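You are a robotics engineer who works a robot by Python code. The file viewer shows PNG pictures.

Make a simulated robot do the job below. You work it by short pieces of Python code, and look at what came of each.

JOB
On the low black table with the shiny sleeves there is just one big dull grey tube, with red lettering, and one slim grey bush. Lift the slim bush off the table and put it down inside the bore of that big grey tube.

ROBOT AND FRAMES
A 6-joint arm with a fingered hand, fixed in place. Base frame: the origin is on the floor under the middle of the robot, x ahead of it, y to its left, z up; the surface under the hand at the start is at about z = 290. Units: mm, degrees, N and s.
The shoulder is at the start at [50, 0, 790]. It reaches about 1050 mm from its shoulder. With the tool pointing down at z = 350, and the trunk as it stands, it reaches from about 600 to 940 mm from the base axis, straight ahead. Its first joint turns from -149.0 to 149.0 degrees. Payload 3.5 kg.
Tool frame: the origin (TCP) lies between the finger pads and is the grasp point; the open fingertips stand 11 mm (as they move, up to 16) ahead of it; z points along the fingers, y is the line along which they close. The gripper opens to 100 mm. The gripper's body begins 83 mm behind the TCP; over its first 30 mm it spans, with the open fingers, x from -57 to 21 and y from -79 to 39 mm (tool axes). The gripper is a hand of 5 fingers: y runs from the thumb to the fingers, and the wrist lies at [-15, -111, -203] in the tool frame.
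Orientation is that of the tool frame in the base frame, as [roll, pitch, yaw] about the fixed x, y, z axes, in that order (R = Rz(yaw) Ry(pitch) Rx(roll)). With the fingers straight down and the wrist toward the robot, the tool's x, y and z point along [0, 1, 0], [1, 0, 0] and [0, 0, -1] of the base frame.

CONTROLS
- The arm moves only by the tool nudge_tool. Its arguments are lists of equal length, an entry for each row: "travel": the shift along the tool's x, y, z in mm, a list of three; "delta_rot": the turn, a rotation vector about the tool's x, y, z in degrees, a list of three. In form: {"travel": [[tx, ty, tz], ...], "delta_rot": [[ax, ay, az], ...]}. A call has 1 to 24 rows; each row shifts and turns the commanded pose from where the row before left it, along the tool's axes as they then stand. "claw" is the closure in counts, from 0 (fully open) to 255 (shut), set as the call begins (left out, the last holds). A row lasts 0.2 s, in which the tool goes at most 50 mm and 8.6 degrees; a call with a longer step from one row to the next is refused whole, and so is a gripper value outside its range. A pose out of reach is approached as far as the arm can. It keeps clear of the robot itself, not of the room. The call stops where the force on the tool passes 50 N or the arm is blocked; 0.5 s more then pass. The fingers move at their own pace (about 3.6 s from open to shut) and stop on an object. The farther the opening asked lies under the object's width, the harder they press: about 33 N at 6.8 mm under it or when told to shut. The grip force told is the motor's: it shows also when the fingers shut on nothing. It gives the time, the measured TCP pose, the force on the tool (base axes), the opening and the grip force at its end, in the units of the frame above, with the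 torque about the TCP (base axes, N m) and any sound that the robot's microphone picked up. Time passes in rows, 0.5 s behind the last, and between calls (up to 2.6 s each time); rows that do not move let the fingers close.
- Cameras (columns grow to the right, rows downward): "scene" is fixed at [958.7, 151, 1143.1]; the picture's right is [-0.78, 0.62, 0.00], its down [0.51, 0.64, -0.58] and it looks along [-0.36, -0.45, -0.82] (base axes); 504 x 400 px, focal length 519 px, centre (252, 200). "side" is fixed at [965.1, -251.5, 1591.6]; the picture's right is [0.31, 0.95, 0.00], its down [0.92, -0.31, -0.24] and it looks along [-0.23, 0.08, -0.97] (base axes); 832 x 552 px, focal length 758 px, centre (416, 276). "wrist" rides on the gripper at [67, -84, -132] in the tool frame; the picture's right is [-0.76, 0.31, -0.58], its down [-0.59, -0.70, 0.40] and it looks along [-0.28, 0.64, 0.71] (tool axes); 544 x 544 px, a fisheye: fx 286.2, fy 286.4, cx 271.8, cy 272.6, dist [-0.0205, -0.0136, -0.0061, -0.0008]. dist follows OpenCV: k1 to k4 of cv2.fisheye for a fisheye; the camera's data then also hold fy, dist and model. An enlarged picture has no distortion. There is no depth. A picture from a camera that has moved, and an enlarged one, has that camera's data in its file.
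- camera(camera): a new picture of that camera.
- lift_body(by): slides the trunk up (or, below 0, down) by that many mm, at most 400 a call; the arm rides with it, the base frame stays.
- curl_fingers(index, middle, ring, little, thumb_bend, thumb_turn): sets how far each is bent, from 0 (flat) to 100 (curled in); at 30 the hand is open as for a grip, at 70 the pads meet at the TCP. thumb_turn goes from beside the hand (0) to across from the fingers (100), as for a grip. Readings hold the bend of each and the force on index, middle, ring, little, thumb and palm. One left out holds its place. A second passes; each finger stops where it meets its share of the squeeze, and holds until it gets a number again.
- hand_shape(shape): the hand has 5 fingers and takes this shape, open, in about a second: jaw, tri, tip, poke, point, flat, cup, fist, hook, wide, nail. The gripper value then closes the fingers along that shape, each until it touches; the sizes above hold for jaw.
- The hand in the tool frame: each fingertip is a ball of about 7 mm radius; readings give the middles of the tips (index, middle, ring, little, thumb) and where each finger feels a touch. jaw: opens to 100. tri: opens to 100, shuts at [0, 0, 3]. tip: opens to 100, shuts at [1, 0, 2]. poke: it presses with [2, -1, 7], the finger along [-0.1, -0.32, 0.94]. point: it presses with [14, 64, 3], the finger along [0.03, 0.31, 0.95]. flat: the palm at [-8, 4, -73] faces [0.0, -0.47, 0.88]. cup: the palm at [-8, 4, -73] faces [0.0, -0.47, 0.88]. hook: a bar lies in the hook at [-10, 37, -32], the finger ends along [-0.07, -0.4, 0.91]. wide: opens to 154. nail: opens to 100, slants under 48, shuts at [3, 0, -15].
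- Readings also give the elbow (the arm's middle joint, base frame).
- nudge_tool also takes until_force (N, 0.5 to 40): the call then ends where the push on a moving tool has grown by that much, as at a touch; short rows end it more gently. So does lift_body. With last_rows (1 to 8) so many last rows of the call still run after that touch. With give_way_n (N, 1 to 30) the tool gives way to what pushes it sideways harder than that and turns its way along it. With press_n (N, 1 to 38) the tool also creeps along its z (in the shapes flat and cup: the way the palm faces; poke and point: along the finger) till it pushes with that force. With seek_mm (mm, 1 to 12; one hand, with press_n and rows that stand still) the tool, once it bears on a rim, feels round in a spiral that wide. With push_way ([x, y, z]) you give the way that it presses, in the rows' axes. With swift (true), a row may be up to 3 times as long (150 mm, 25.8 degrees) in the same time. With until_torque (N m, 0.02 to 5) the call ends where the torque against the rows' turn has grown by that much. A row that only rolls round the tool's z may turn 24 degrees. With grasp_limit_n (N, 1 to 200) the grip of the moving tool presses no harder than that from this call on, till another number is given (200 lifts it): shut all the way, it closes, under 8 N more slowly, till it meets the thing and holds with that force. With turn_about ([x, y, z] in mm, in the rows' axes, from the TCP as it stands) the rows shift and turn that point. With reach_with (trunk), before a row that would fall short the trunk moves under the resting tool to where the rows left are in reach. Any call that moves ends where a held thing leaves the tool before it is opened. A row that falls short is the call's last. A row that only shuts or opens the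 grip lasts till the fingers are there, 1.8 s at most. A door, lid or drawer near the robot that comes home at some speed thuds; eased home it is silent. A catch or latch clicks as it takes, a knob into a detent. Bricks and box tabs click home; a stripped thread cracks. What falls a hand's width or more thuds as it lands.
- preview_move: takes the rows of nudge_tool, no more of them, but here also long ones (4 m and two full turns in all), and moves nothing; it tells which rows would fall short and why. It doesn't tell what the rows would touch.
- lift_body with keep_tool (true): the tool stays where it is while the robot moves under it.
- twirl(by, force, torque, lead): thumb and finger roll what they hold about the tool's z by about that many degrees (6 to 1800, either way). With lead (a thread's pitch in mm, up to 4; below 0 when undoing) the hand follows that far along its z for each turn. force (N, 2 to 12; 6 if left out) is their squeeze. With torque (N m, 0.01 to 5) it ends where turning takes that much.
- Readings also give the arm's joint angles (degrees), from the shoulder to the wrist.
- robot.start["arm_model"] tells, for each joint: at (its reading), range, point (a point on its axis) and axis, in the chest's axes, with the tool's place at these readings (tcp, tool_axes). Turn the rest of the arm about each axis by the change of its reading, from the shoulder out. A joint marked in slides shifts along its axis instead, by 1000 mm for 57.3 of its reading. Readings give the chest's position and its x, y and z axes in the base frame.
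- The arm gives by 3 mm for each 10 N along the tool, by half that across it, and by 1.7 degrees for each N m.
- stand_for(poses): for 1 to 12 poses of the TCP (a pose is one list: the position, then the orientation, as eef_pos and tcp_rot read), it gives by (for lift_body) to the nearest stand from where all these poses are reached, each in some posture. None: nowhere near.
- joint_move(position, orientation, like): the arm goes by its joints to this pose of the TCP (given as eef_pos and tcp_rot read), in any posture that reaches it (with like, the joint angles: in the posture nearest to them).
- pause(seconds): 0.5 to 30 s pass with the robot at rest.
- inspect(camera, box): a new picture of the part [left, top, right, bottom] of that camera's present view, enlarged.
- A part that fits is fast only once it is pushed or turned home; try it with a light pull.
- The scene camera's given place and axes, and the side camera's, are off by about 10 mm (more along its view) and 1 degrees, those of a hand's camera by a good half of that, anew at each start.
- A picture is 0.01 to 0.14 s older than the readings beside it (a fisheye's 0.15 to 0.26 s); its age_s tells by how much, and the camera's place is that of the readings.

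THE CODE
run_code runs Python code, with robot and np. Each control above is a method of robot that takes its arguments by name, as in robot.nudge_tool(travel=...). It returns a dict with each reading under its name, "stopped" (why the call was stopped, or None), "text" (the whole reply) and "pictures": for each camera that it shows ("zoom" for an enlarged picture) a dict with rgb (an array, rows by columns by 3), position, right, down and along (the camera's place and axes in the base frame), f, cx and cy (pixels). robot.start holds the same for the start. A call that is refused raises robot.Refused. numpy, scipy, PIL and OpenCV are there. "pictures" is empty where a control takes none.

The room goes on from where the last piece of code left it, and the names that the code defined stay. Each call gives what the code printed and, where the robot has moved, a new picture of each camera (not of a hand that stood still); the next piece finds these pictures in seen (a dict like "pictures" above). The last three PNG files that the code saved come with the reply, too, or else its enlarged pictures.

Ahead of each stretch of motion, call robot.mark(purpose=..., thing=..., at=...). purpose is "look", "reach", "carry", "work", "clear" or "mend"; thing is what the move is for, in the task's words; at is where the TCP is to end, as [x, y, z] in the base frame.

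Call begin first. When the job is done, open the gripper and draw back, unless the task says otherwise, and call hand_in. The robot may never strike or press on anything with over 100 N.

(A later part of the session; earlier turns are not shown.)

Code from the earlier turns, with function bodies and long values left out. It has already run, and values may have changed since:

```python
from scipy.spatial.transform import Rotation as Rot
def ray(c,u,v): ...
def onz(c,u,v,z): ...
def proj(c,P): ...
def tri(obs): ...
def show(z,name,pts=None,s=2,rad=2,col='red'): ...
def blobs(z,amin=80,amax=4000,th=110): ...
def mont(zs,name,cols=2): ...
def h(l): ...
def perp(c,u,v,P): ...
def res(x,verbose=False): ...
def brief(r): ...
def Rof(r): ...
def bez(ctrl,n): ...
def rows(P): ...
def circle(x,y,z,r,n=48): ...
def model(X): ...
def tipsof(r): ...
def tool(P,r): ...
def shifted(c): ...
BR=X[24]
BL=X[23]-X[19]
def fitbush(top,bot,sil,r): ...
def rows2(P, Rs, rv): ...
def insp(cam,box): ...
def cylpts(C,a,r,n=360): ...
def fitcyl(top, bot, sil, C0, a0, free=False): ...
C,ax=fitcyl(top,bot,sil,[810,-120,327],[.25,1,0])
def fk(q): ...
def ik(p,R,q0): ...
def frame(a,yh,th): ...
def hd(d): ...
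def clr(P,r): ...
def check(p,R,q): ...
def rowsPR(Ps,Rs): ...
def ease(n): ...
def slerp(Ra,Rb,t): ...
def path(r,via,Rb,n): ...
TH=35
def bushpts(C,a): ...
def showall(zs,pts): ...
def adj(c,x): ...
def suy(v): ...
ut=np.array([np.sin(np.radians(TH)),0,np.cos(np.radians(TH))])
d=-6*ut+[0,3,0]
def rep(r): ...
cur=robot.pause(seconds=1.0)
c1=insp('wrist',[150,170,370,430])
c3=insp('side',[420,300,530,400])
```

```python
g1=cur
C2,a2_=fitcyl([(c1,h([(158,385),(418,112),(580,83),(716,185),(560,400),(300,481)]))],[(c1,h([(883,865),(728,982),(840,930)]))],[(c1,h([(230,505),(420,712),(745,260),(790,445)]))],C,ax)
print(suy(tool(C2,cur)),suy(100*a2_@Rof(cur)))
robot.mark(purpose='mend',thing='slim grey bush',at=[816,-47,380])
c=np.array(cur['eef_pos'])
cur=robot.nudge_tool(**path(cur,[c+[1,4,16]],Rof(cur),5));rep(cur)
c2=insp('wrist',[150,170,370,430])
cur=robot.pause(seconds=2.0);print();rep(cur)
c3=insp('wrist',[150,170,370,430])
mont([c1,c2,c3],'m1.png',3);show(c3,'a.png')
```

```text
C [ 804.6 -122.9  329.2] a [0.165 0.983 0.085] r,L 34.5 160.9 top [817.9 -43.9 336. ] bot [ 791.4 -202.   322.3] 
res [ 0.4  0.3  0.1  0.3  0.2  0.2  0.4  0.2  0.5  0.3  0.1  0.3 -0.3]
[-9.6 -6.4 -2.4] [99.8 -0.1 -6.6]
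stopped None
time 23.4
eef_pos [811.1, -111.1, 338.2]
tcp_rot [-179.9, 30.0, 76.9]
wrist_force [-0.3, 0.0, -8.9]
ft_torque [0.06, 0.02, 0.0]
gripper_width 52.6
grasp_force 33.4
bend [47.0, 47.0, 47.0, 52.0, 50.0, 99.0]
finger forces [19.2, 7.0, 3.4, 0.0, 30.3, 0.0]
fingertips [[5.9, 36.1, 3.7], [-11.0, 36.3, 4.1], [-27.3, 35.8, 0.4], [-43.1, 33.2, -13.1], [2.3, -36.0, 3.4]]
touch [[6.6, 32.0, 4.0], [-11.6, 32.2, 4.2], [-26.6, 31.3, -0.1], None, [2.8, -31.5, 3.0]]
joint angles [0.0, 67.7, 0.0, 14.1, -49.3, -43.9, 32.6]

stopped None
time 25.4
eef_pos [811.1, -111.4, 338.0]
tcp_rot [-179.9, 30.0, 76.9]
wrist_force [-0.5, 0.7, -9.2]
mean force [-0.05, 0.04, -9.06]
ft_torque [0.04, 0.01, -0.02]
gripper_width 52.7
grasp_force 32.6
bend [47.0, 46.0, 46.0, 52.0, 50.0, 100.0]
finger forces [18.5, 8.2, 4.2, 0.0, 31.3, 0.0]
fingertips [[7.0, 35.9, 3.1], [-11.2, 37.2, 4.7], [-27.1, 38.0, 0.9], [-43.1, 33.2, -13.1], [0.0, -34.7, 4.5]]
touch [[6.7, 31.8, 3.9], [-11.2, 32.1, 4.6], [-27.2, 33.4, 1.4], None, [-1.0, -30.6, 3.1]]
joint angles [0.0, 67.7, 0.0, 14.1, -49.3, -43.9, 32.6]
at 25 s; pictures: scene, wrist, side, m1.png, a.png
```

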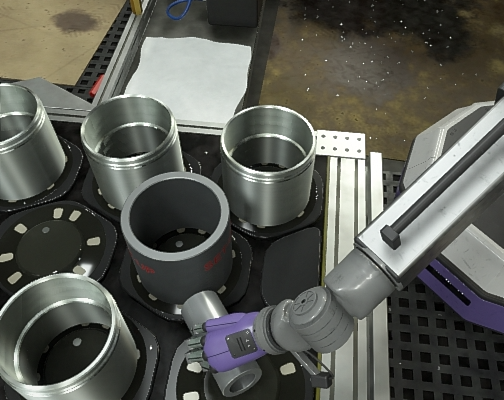

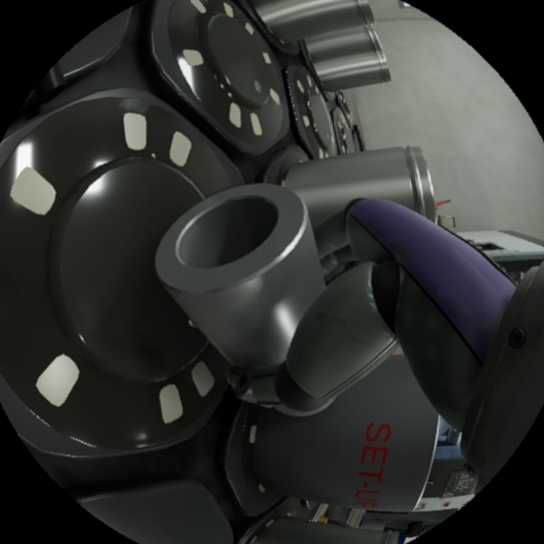

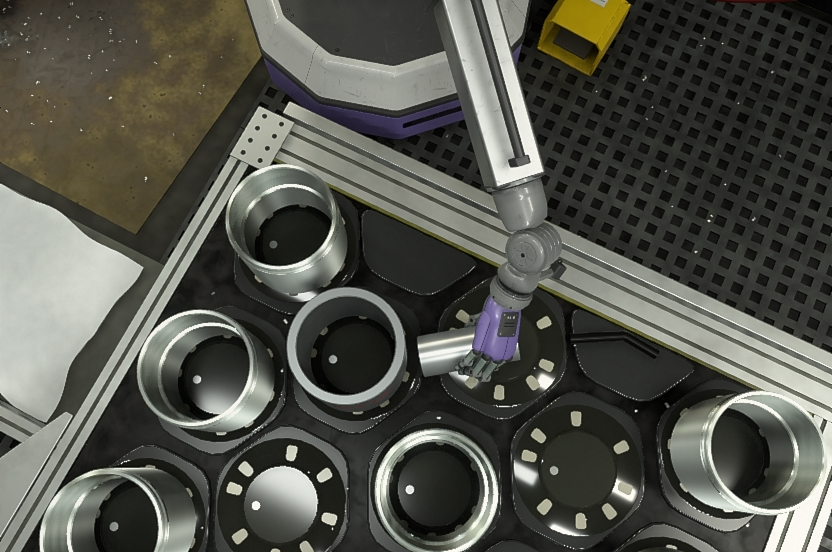

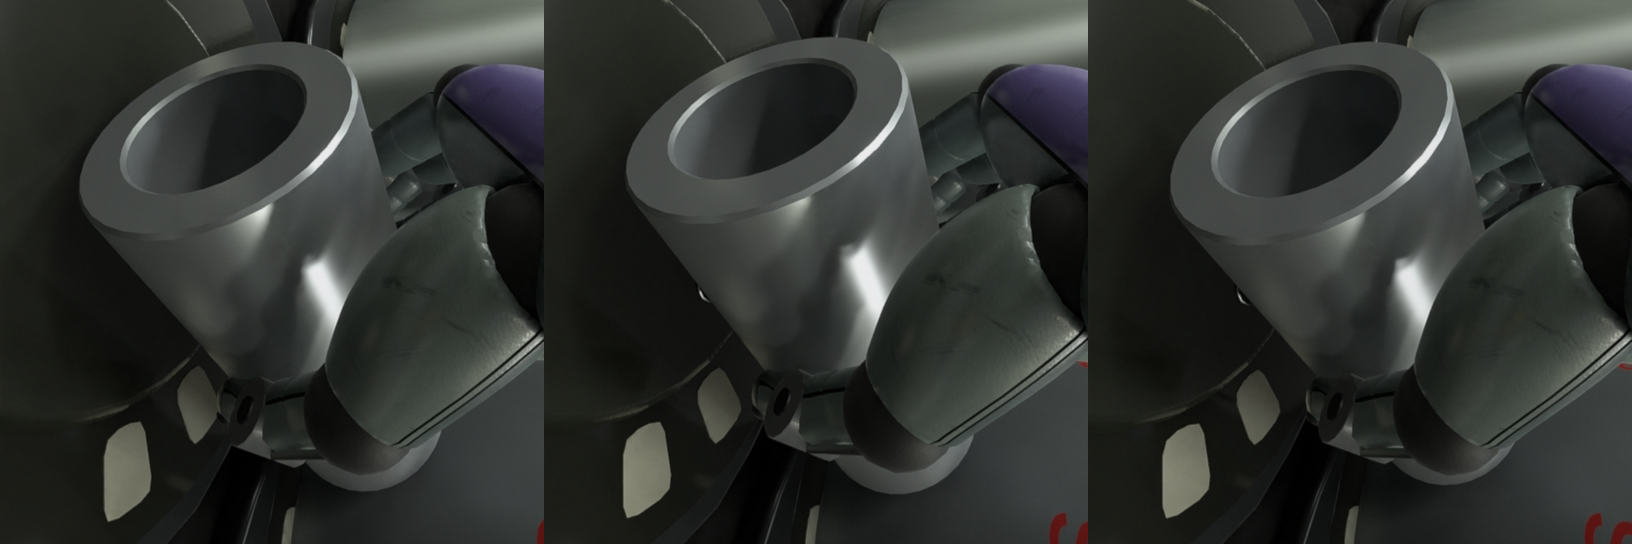

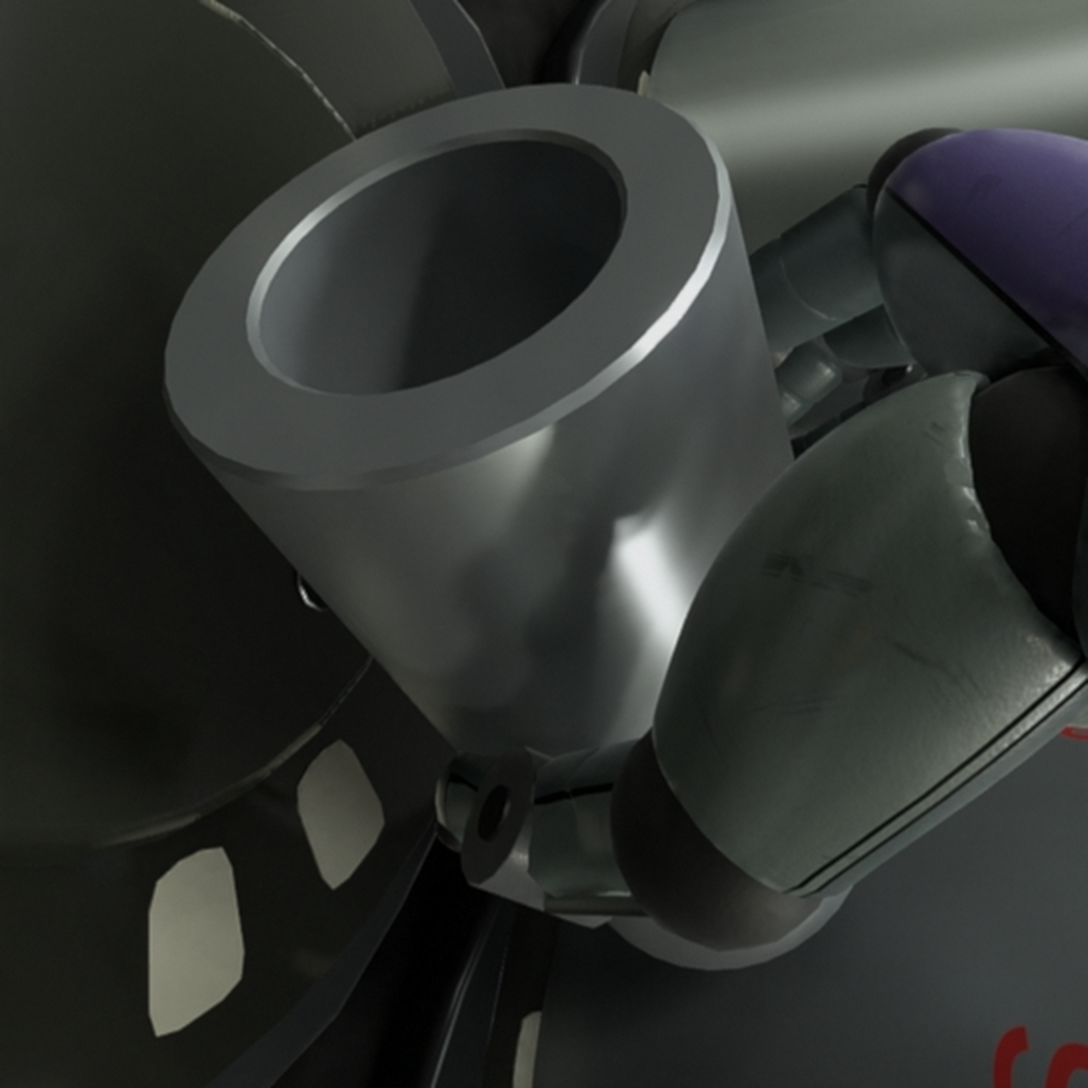

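```python
Cb,ab=fitcyl([(c2,[(82,172),(180,61),(293,37),(364,86),(290,182),(155,223)])],[(c2,[(423,442),(352,494),(400,474)])],[(c2,[(115,238),(210,362),(376,125),(396,222)])],C+[1,4,16],ax)
print(suy(tool(Cb,cur)),suy(100*ab@Rof(cur)))
Cb,ab=fitcyl([(c3,h([(164,375),(357,138),(578,84),(732,200),(570,408),(310,490)]))],[(c3,h([(853,885),(716,970),(800,942)]))],[(c3,h([(230,500),(420,712),(752,262),(792,445)]))],C+[1,4,16],ax)
print(suy(tool(Cb,cur)),suy(100*ab@Rof(cur)))
c4=insp('wrist',[150,170,370,430]);print(np.abs(c4['rgb'].astype(int)-c3['rgb']).mean())
```

```text
C [ 806.6 -116.4  341.4] a [0.196 0.972 0.131] r,L 34.5 160.9 top [822.4 -38.2 351.9] bot [ 790.8 -194.6  330.9] 
res [0.8 0.3 0.2 0.6 0.2 0.  0.  0.1 0.2 0.4 0.4 0.2 0.7]
[-5.6 -3.9 -3.2] [99.9 -4.4 -3. ]
C [ 807.3 -118.5  342.2] a [0.152 0.981 0.119] r,L 34.5 160.9 top [819.5 -39.6 351.8] bot [ 795.1 -197.5  332.7] 
res [0.5 0.2 0.2 0.  0.3 0.1 0.1 0.  0.2 0.4 0.2 0.2 0.1]
[-7.4 -4.9 -2. ] [99.7 -3.2 -7.6]
0.8041817600201846
at 25 s; pictures: 069_zoom.png
```

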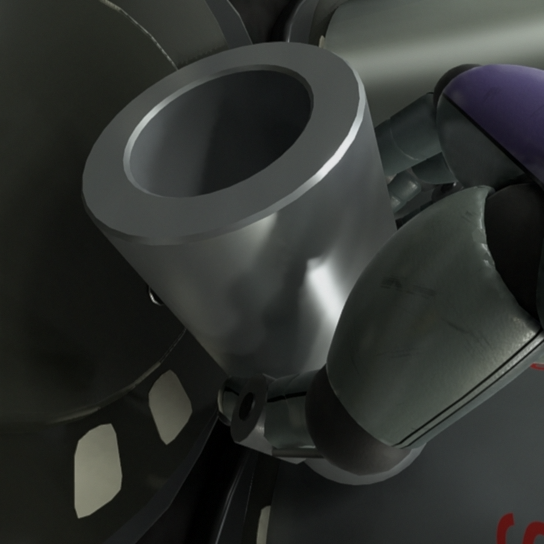

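```python
Rc=Rof(cur);Ct=(Cb-np.array(cur['eef_pos']))@Rc
c_,s_=np.cos(np.radians(TH)),np.sin(np.radians(TH))
def from_suy(s,u,y):return np.array([s*c_+u*s_,y,-s*s_+u*c_])
at=from_suy(1,-0.035,-0.055);at/=np.linalg.norm(at)
def upright(at,yaw):
    return Rot.align_vectors([[0,0,1],hd(yaw)],[at,[0,1,0]],weights=[1000,1])[0].as_matrix()
Rs=upright(at,-29)
n=20;t=ease(n);RR=slerp(Rc,Rs,t);PP=[]
q=np.array(cur['joint angles'])
def low(a):return BL/2*abs(a[2])+BR*np.sqrt(max(0,1-a[2]**2))
z0=Cb[2]-low(Rc@at)
for k,R in zip(t,RR):
    a=R@at;kk=min(1,k*1.3);kk=kk*(2-kk)
    xy=Cb[:2]+(np.array([815,-53])-Cb[:2])*kk
    PP.append(np.r_[xy,z0+(306-z0)*min(1,k*3)+low(a)]-R@Ct)
PP=np.array(PP)
for p,R in zip(PP[::2],RR[::2]):q=check(p,R,q)
rw=rowsPR(PP,RR)
print(np.abs(np.linalg.norm(rw['delta_rot'],axis=1)).max(),np.linalg.norm(rw['travel'],axis=1).max())
print(robot.preview_move(**rw)['text'])
```

```text
[ 811. -111.  338.] [  0.  68.   0.  14. -49. -44.  32.] {'cam': (214, 95), 'wrist': (170, 167), 'cuff': (127, 124), 'litMCP': (102, 133), 'littip': (74, 76), 'idx': (85, 32), 'th': (107, 32)} j5 (165, 162) elb (206, 205)
[ 812. -107.  341.] [  0.  68.   0.  14. -47. -43.  32.] {'cam': (216, 102), 'wrist': (170, 174), 'cuff': (128, 129), 'litMCP': (103, 137), 'littip': (75, 78), 'idx': (87, 36), 'th': (112, 36)} j5 (165, 169) elb (207, 211)
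[813. -96. 351.] [  1.  69.   0.  14. -41. -42.  31.] {'cam': (220, 123), 'wrist': (172, 190), 'cuff': (129, 142), 'litMCP': (103, 146), 'littip': (79, 86), 'idx': (93, 47), 'th': (125, 45)} j5 (167, 185) elb (211, 225)
[815. -80. 366.] [  2.  71.   0.  13. -32. -39.  30.] {'cam': (223, 153), 'wrist': (172, 210), 'cuff': (131, 160), 'litMCP': (102, 157), 'littip': (86, 95), 'idx': (102, 62), 'th': (142, 58)} j5 (167, 205) elb (215, 243)
[817. -65. 381.] [  3.  72.   0.  12. -18. -36.  27.] {'cam': (223, 185), 'wrist': (167, 227), 'cuff': (128, 175), 'litMCP': (99, 165), 'littip': (92, 102), 'idx': (112, 79), 'th': (161, 73)} j5 (162, 222) elb (216, 258)
[819. -54. 391.] [  6.  72.   0.  11.  -2. -32.  21.] {'cam': (215, 208), 'wrist': (151, 230), 'cuff': (118, 180), 'litMCP': (91, 162), 'littip': (98, 102), 'idx': (118, 91), 'th': (175, 84)} j5 (146, 225) elb (200, 262)
[820. -48. 397.] [  8.  71.   0.  11.  18. -29.  11.] {'cam': (200, 220), 'wrist': (128, 220), 'cuff': (101, 174), 'litMCP': (79, 151), 'littip': (102, 97), 'idx': (121, 97), 'th': (184, 91)} j5 (123, 215) elb (175, 254)
[820. -48. 398.] [ 11.  69.   0.  11.  39. -27.  -1.] {'cam': (179, 222), 'wrist': (101, 201), 'cuff': (81, 160), 'litMCP': (69, 134), 'littip': (103, 88), 'idx': (119, 99), 'th': (187, 94)} j5 (96, 196) elb (146, 237)
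[820. -49. 397.] [ 13.  67.   0.  11.  57. -28. -11.] {'cam': (159, 216), 'wrist': (78, 179), 'cuff': (64, 144), 'litMCP': (62, 117), 'littip': (104, 77), 'idx': (118, 97), 'th': (188, 94)} j5 (74, 174) elb (121, 218)
[820. -49. 395.] [ 14.  65.   0.  11.  68. -29. -17.] {'cam': (145, 210), 'wrist': (64, 162), 'cuff': (56, 132), 'litMCP': (59, 104), 'littip': (105, 70), 'idx': (117, 94), 'th': (188, 93)} j5 (60, 157) elb (105, 204)
[820. -50. 394.] [ 14.  65.   0.  11.  71. -30. -19.] {'cam': (140, 207), 'wrist': (60, 156), 'cuff': (53, 127), 'litMCP': (59, 99), 'littip': (106, 67), 'idx': (116, 93), 'th': (188, 92)} j5 (55, 151) elb (99, 198)
6.6257246788558914 11.188774553095616
every row is in reach
fingertips at the last pose, as now bent (base frame): [[854.0, -60.0, 396.0], [849.0, -70.0, 381.0], [844.0, -81.0, 370.0], [829.0, -96.0, 366.0], [790.0, -30.0, 394.0]]
at 25 s; pictures: scene, wrist, side
```

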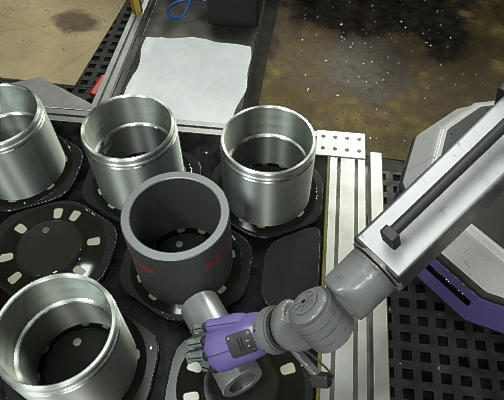

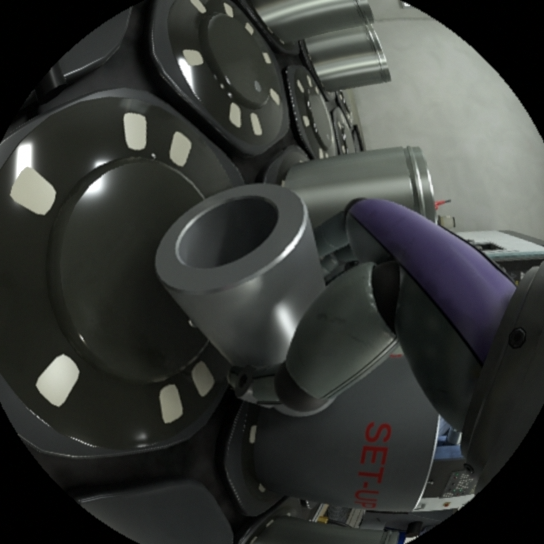

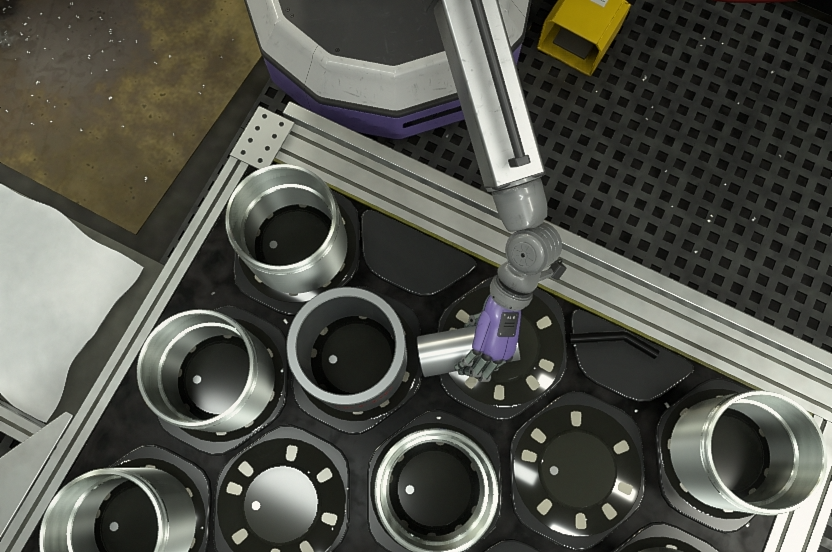

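```python
PP2=PP+np.outer(np.minimum(1,t*3),[0,0,4])
robot.mark(purpose='mend',thing='slim grey bush',at=[820,-50,382])
cur=robot.nudge_tool(**rowsPR(PP2,RR));rep(cur);print(PP2[-1],Rot.from_matrix(Rs).as_euler('xyz',degrees=True))
d1=insp('wrist',[150,170,370,430]);d2=insp('scene',[150,260,290,400]);d3=insp('side',[430,280,580,410])
for z,n in zip((d1,d2,d3),'abc'):show(z,n+'.png')
```

```text
stopped None
time 29.8
eef_pos [819.4, -49.2, 398.3]
tcp_rot [-174.8, -52.9, 56.8]
wrist_force [0.1, 0.0, -9.0]
ft_torque [0.05, -0.02, -0.04]
gripper_width 52.7
grasp_force 33.2
bend [47.0, 46.0, 46.0, 52.0, 50.0, 100.0]
finger forces [19.4, 7.8, 3.6, 0.0, 31.1, 0.0]
fingertips [[5.4, 35.8, 4.1], [-11.2, 37.2, 4.7], [-27.5, 37.7, 1.5], [-43.1, 33.2, -13.1], [0.0, -34.7, 4.5]]
touch [[6.5, 30.6, -13.8], [-10.9, 32.4, 4.1], [-28.2, 33.2, 1.1], None, [0.1, -31.5, 3.3]]
joint angles [14.0, 65.2, 0.0, 11.2, 70.9, -29.6, -18.4]
[819.62875331 -49.68251603 397.56027168] [-174.78714686  -52.88126322   56.83916324]
at 30 s; pictures: scene, wrist, side, a.png, b.png, c.png
```

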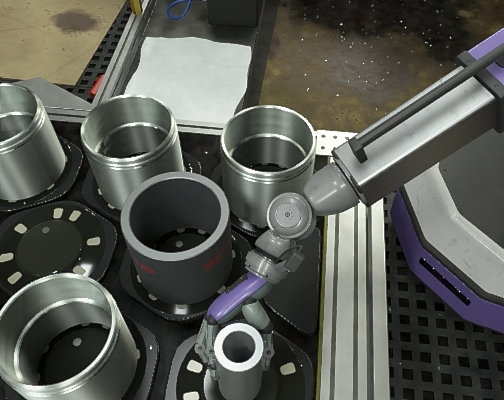

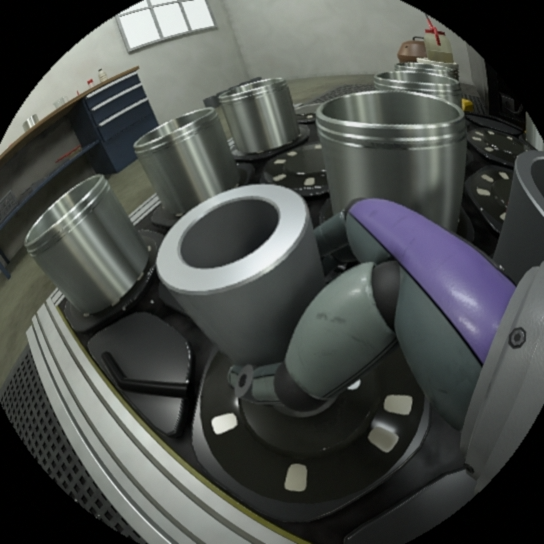

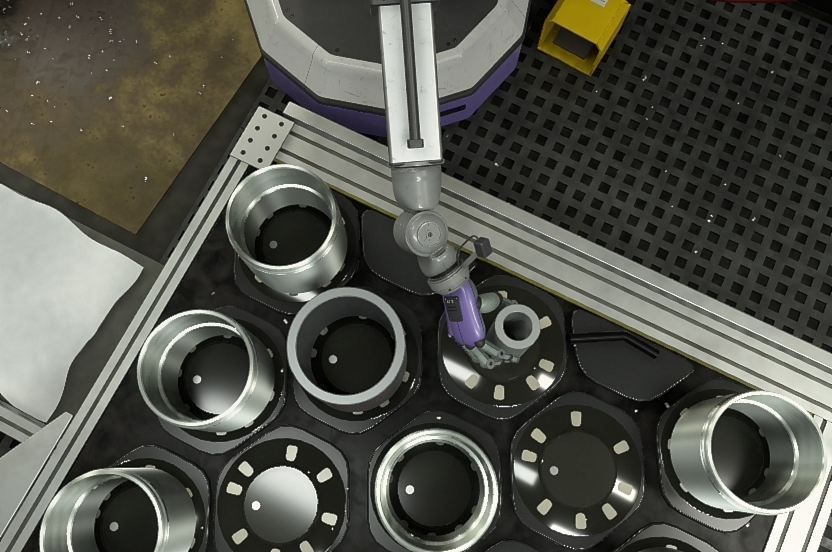

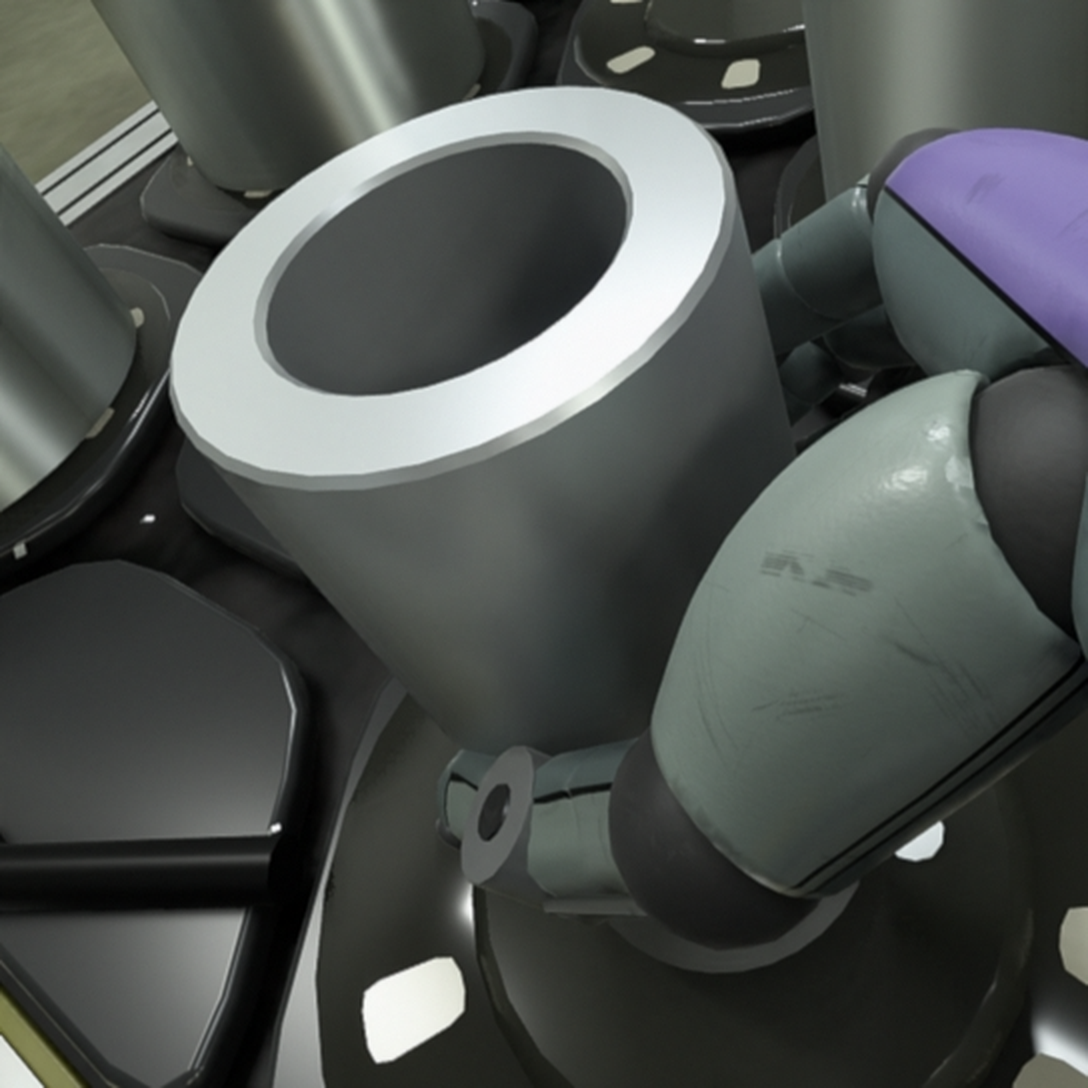

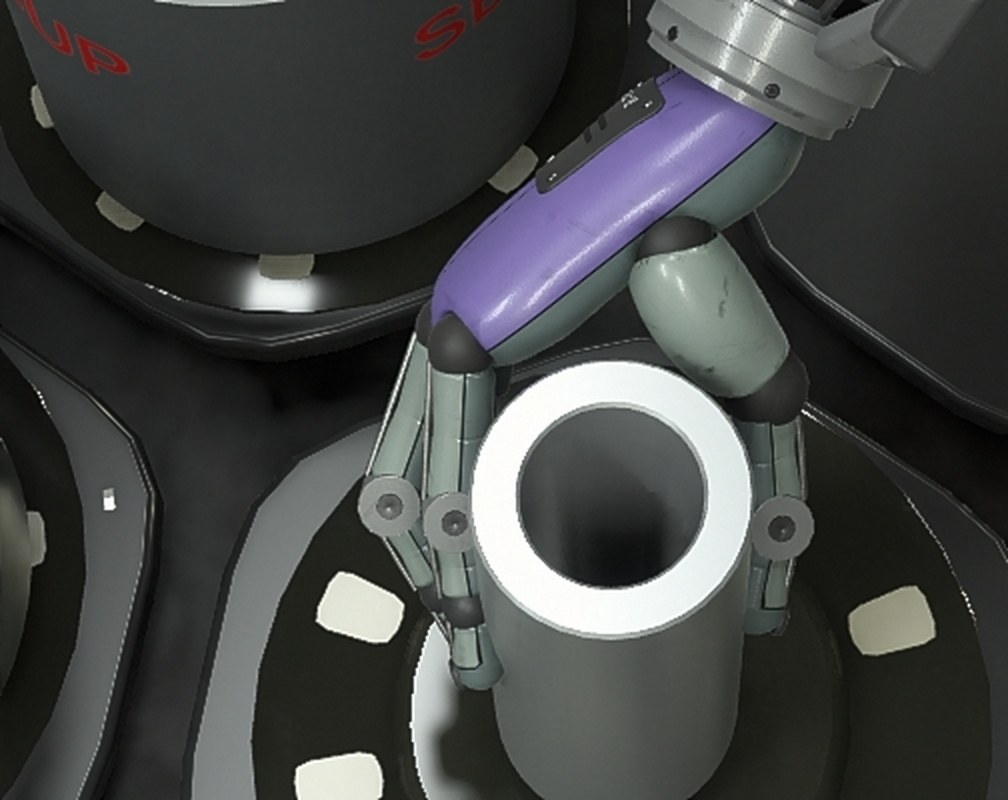

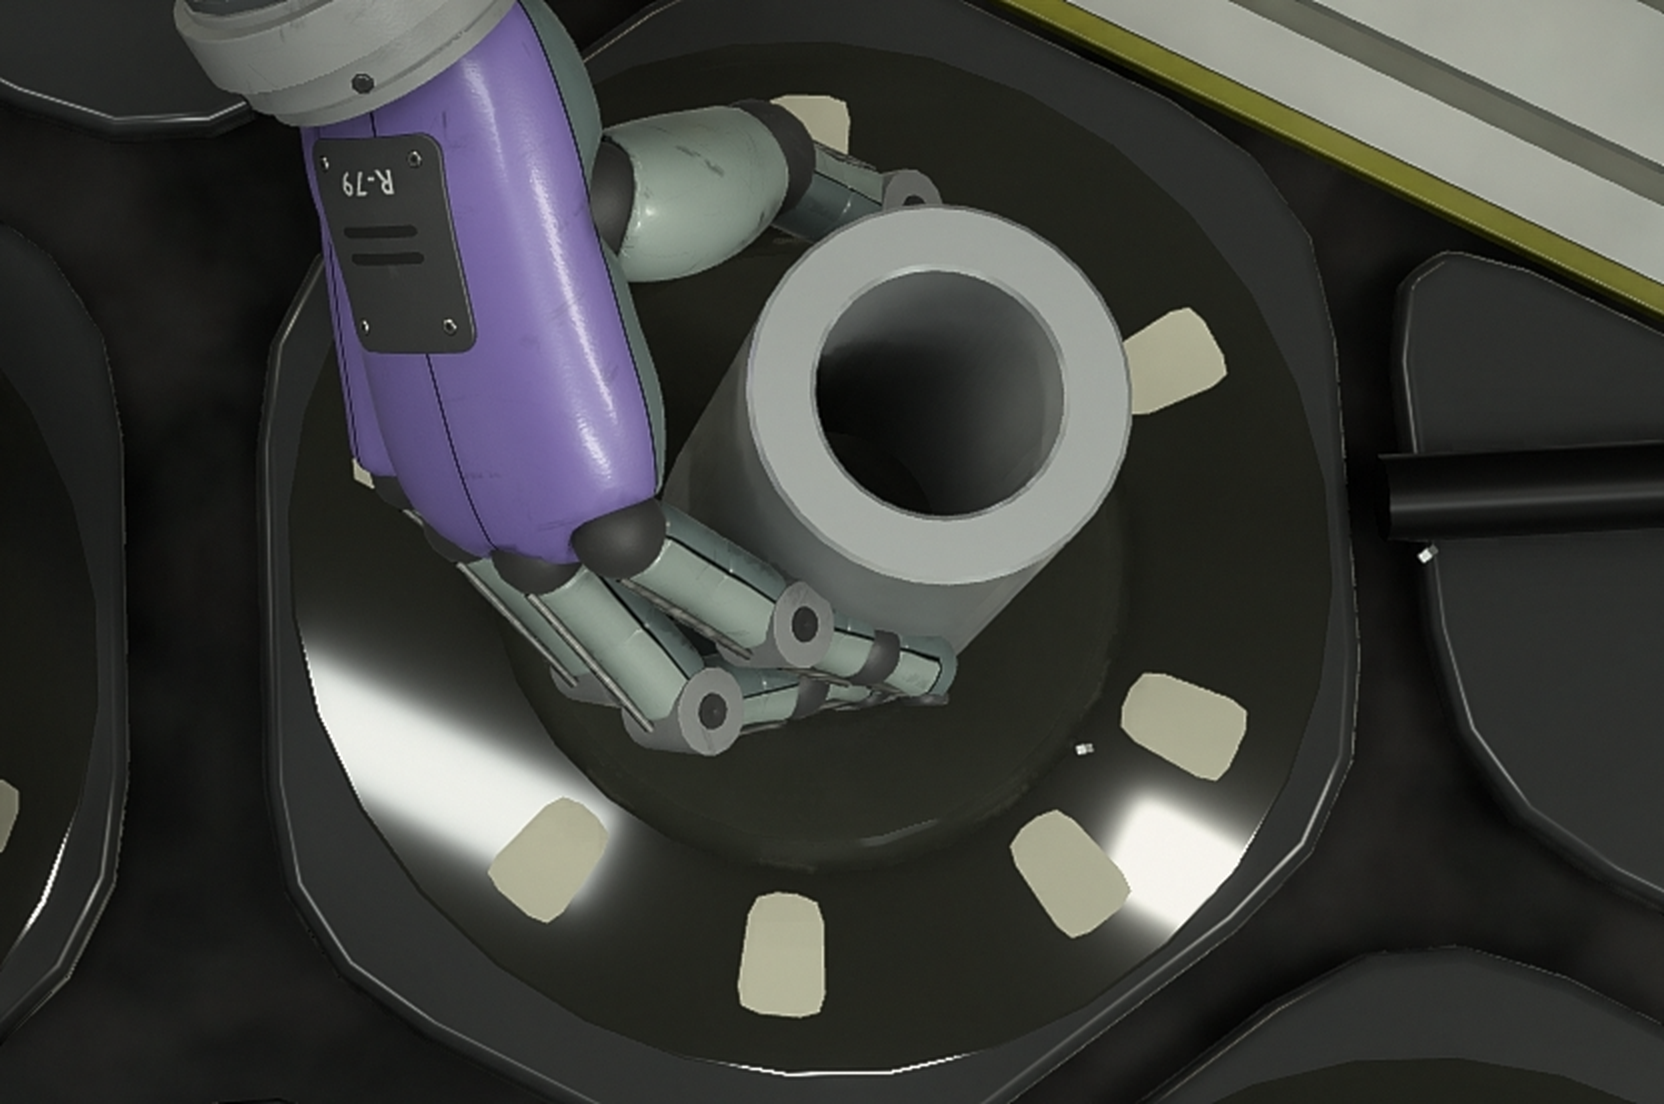

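```python
Cw,aw=fitcyl([(d1,h([(169,375),(370,137),(582,86),(738,200),(570,412),(320,491)]))],[(d1,h([(860,885),(718,973),(800,946)]))],[(d1,h([(240,504),(420,706),(757,262),(794,445)]))],[815,-53,390],[0,0,1])
print(suy(tool(Cw,cur)),suy(100*aw@Rof(cur)))
Cf,af=fitcyl([(d2,h([(470,495),(754,495),(612,359),(612,641)])),(d3,h([(745,390),(1133,400),(937,203),(940,585)]))],[(d2,h([(497,720),(540,795),(738,715),(695,793)]))],[(d3,h([(680,470),(975,635)]))],[815,-53,390],[0,0,1])
```

```text
C [815.8 -50.8 391.2] a [-0.013  0.014  1.   ] r,L 34.5 160.9 top [814.8 -49.6 471.7] bot [816.9 -51.9 310.8] 
res [ 0.3  0.1  0.2  0.1  0.3  0.1  0.3  0.2  0.4  0.3  0.   0.3 -0.2]
[-7.3 -2.8 -2. ] [99.7 -2.9 -7.3]
C [816.  -52.6 388.4] a [-0.007  0.01   1.   ] r,L 34.5 160.9 top [815.5 -51.7 468.8] bot [816.6 -53.4 307.9] 
res [ 0.4  0.2  0.1  0.4  0.2  0.1  0.   0.2  0.1  0.4  0.1  0.4 -1.  -0.7]
at 30 s; pictures: none, as the robot has not moved
```

```python
Rc=Rof(cur)
def down(r,steps):
    R=Rof(r);return dict(travel=[(np.array([0,0,-d])@R).round(3).tolist() for d in steps],delta_rot=[[0,0,0]]*len(steps))
cur=robot.nudge_tool(until_force=5,**down(cur,[3,4,3,2,1.5,1.5,1.5,1.5,1.5,1.5,1.5]));rep(cur)
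```

```text
stopped stopped in row 8: the force on the tool changed by as much as was asked; the commanded pose now lies on the row's line, as far along as the tool got
time 31.9
eef_pos [819.3, -50.4, 384.7]
tcp_rot [-174.7, -53.0, 56.9]
wrist_force [-0.9, 0.1, -5.4]
ft_torque [0.04, -0.02, -0.01]
gripper_width 52.4
grasp_force 33.4
bend [47.0, 46.0, 46.0, 52.0, 50.0, 100.0]
finger forces [20.1, 7.8, 3.3, 0.1, 31.6, 0.0]
fingertips [[5.4, 35.8, 4.1], [-11.2, 37.2, 4.7], [-27.6, 37.0, 0.3], [-43.1, 33.2, -13.1], [1.0, -34.8, 3.9]]
touch [[7.7, 30.3, -13.6], [-10.5, 31.8, 3.3], [-28.6, 32.7, 1.4], None, [1.0, -31.2, 2.9]]
joint angles [14.1, 64.1, 0.0, 11.5, 72.8, -29.4, -20.6]
at 32 s; pictures: scene, wrist, side
```

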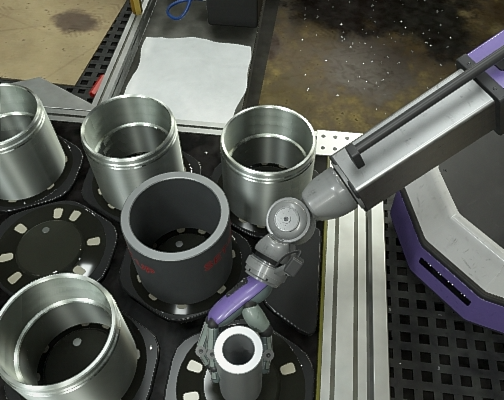

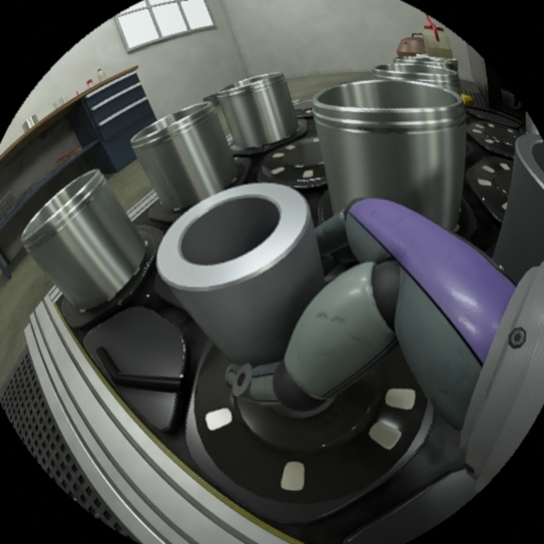

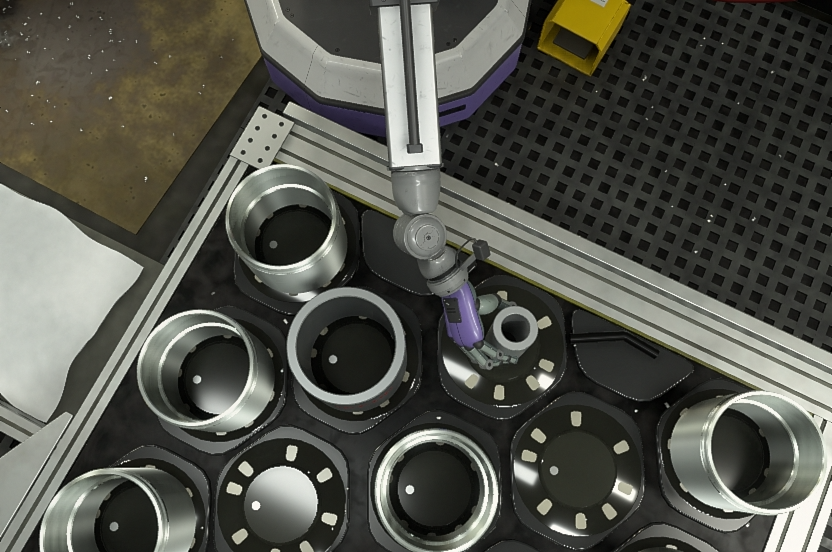

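```python
cur=robot.nudge_tool(claw=0,**down(cur,[1.2]+[0]*8));rep(cur)
d1=insp('wrist',[150,170,370,430]);d2=insp('scene',[150,260,290,400]);d3=insp('side',[430,280,580,410])
for z,n in zip((d1,d2,d3),'abc'):show(z,n+'.png')
```

```text
stopped None
time 33.7
eef_pos [820.2, -49.9, 384.5]
tcp_rot [-174.9, -52.8, 56.9]
wrist_force [0.4, -0.6, -0.6]
mean force [0.31, -0.42, 0.47]
ft_torque [0.02, 0.02, 0.01]
gripper_width 99.3
grasp_force 0.1
bend [30.0, 30.0, 29.0, 30.0, 28.0, 98.0]
finger forces [0.0, 0.0, 0.1, 0.0, 0.1, 0.1]
fingertips [[5.6, 55.3, -0.3], [-10.9, 57.1, 3.5], [-28.2, 57.7, 0.5], [-42.6, 53.5, -21.3], [0.0, -57.8, 3.2]]
joint angles [14.0, 64.0, 0.0, 11.6, 72.7, -29.3, -20.5]
at 34 s; pictures: scene, wrist, side, a.png, b.png, c.png
```

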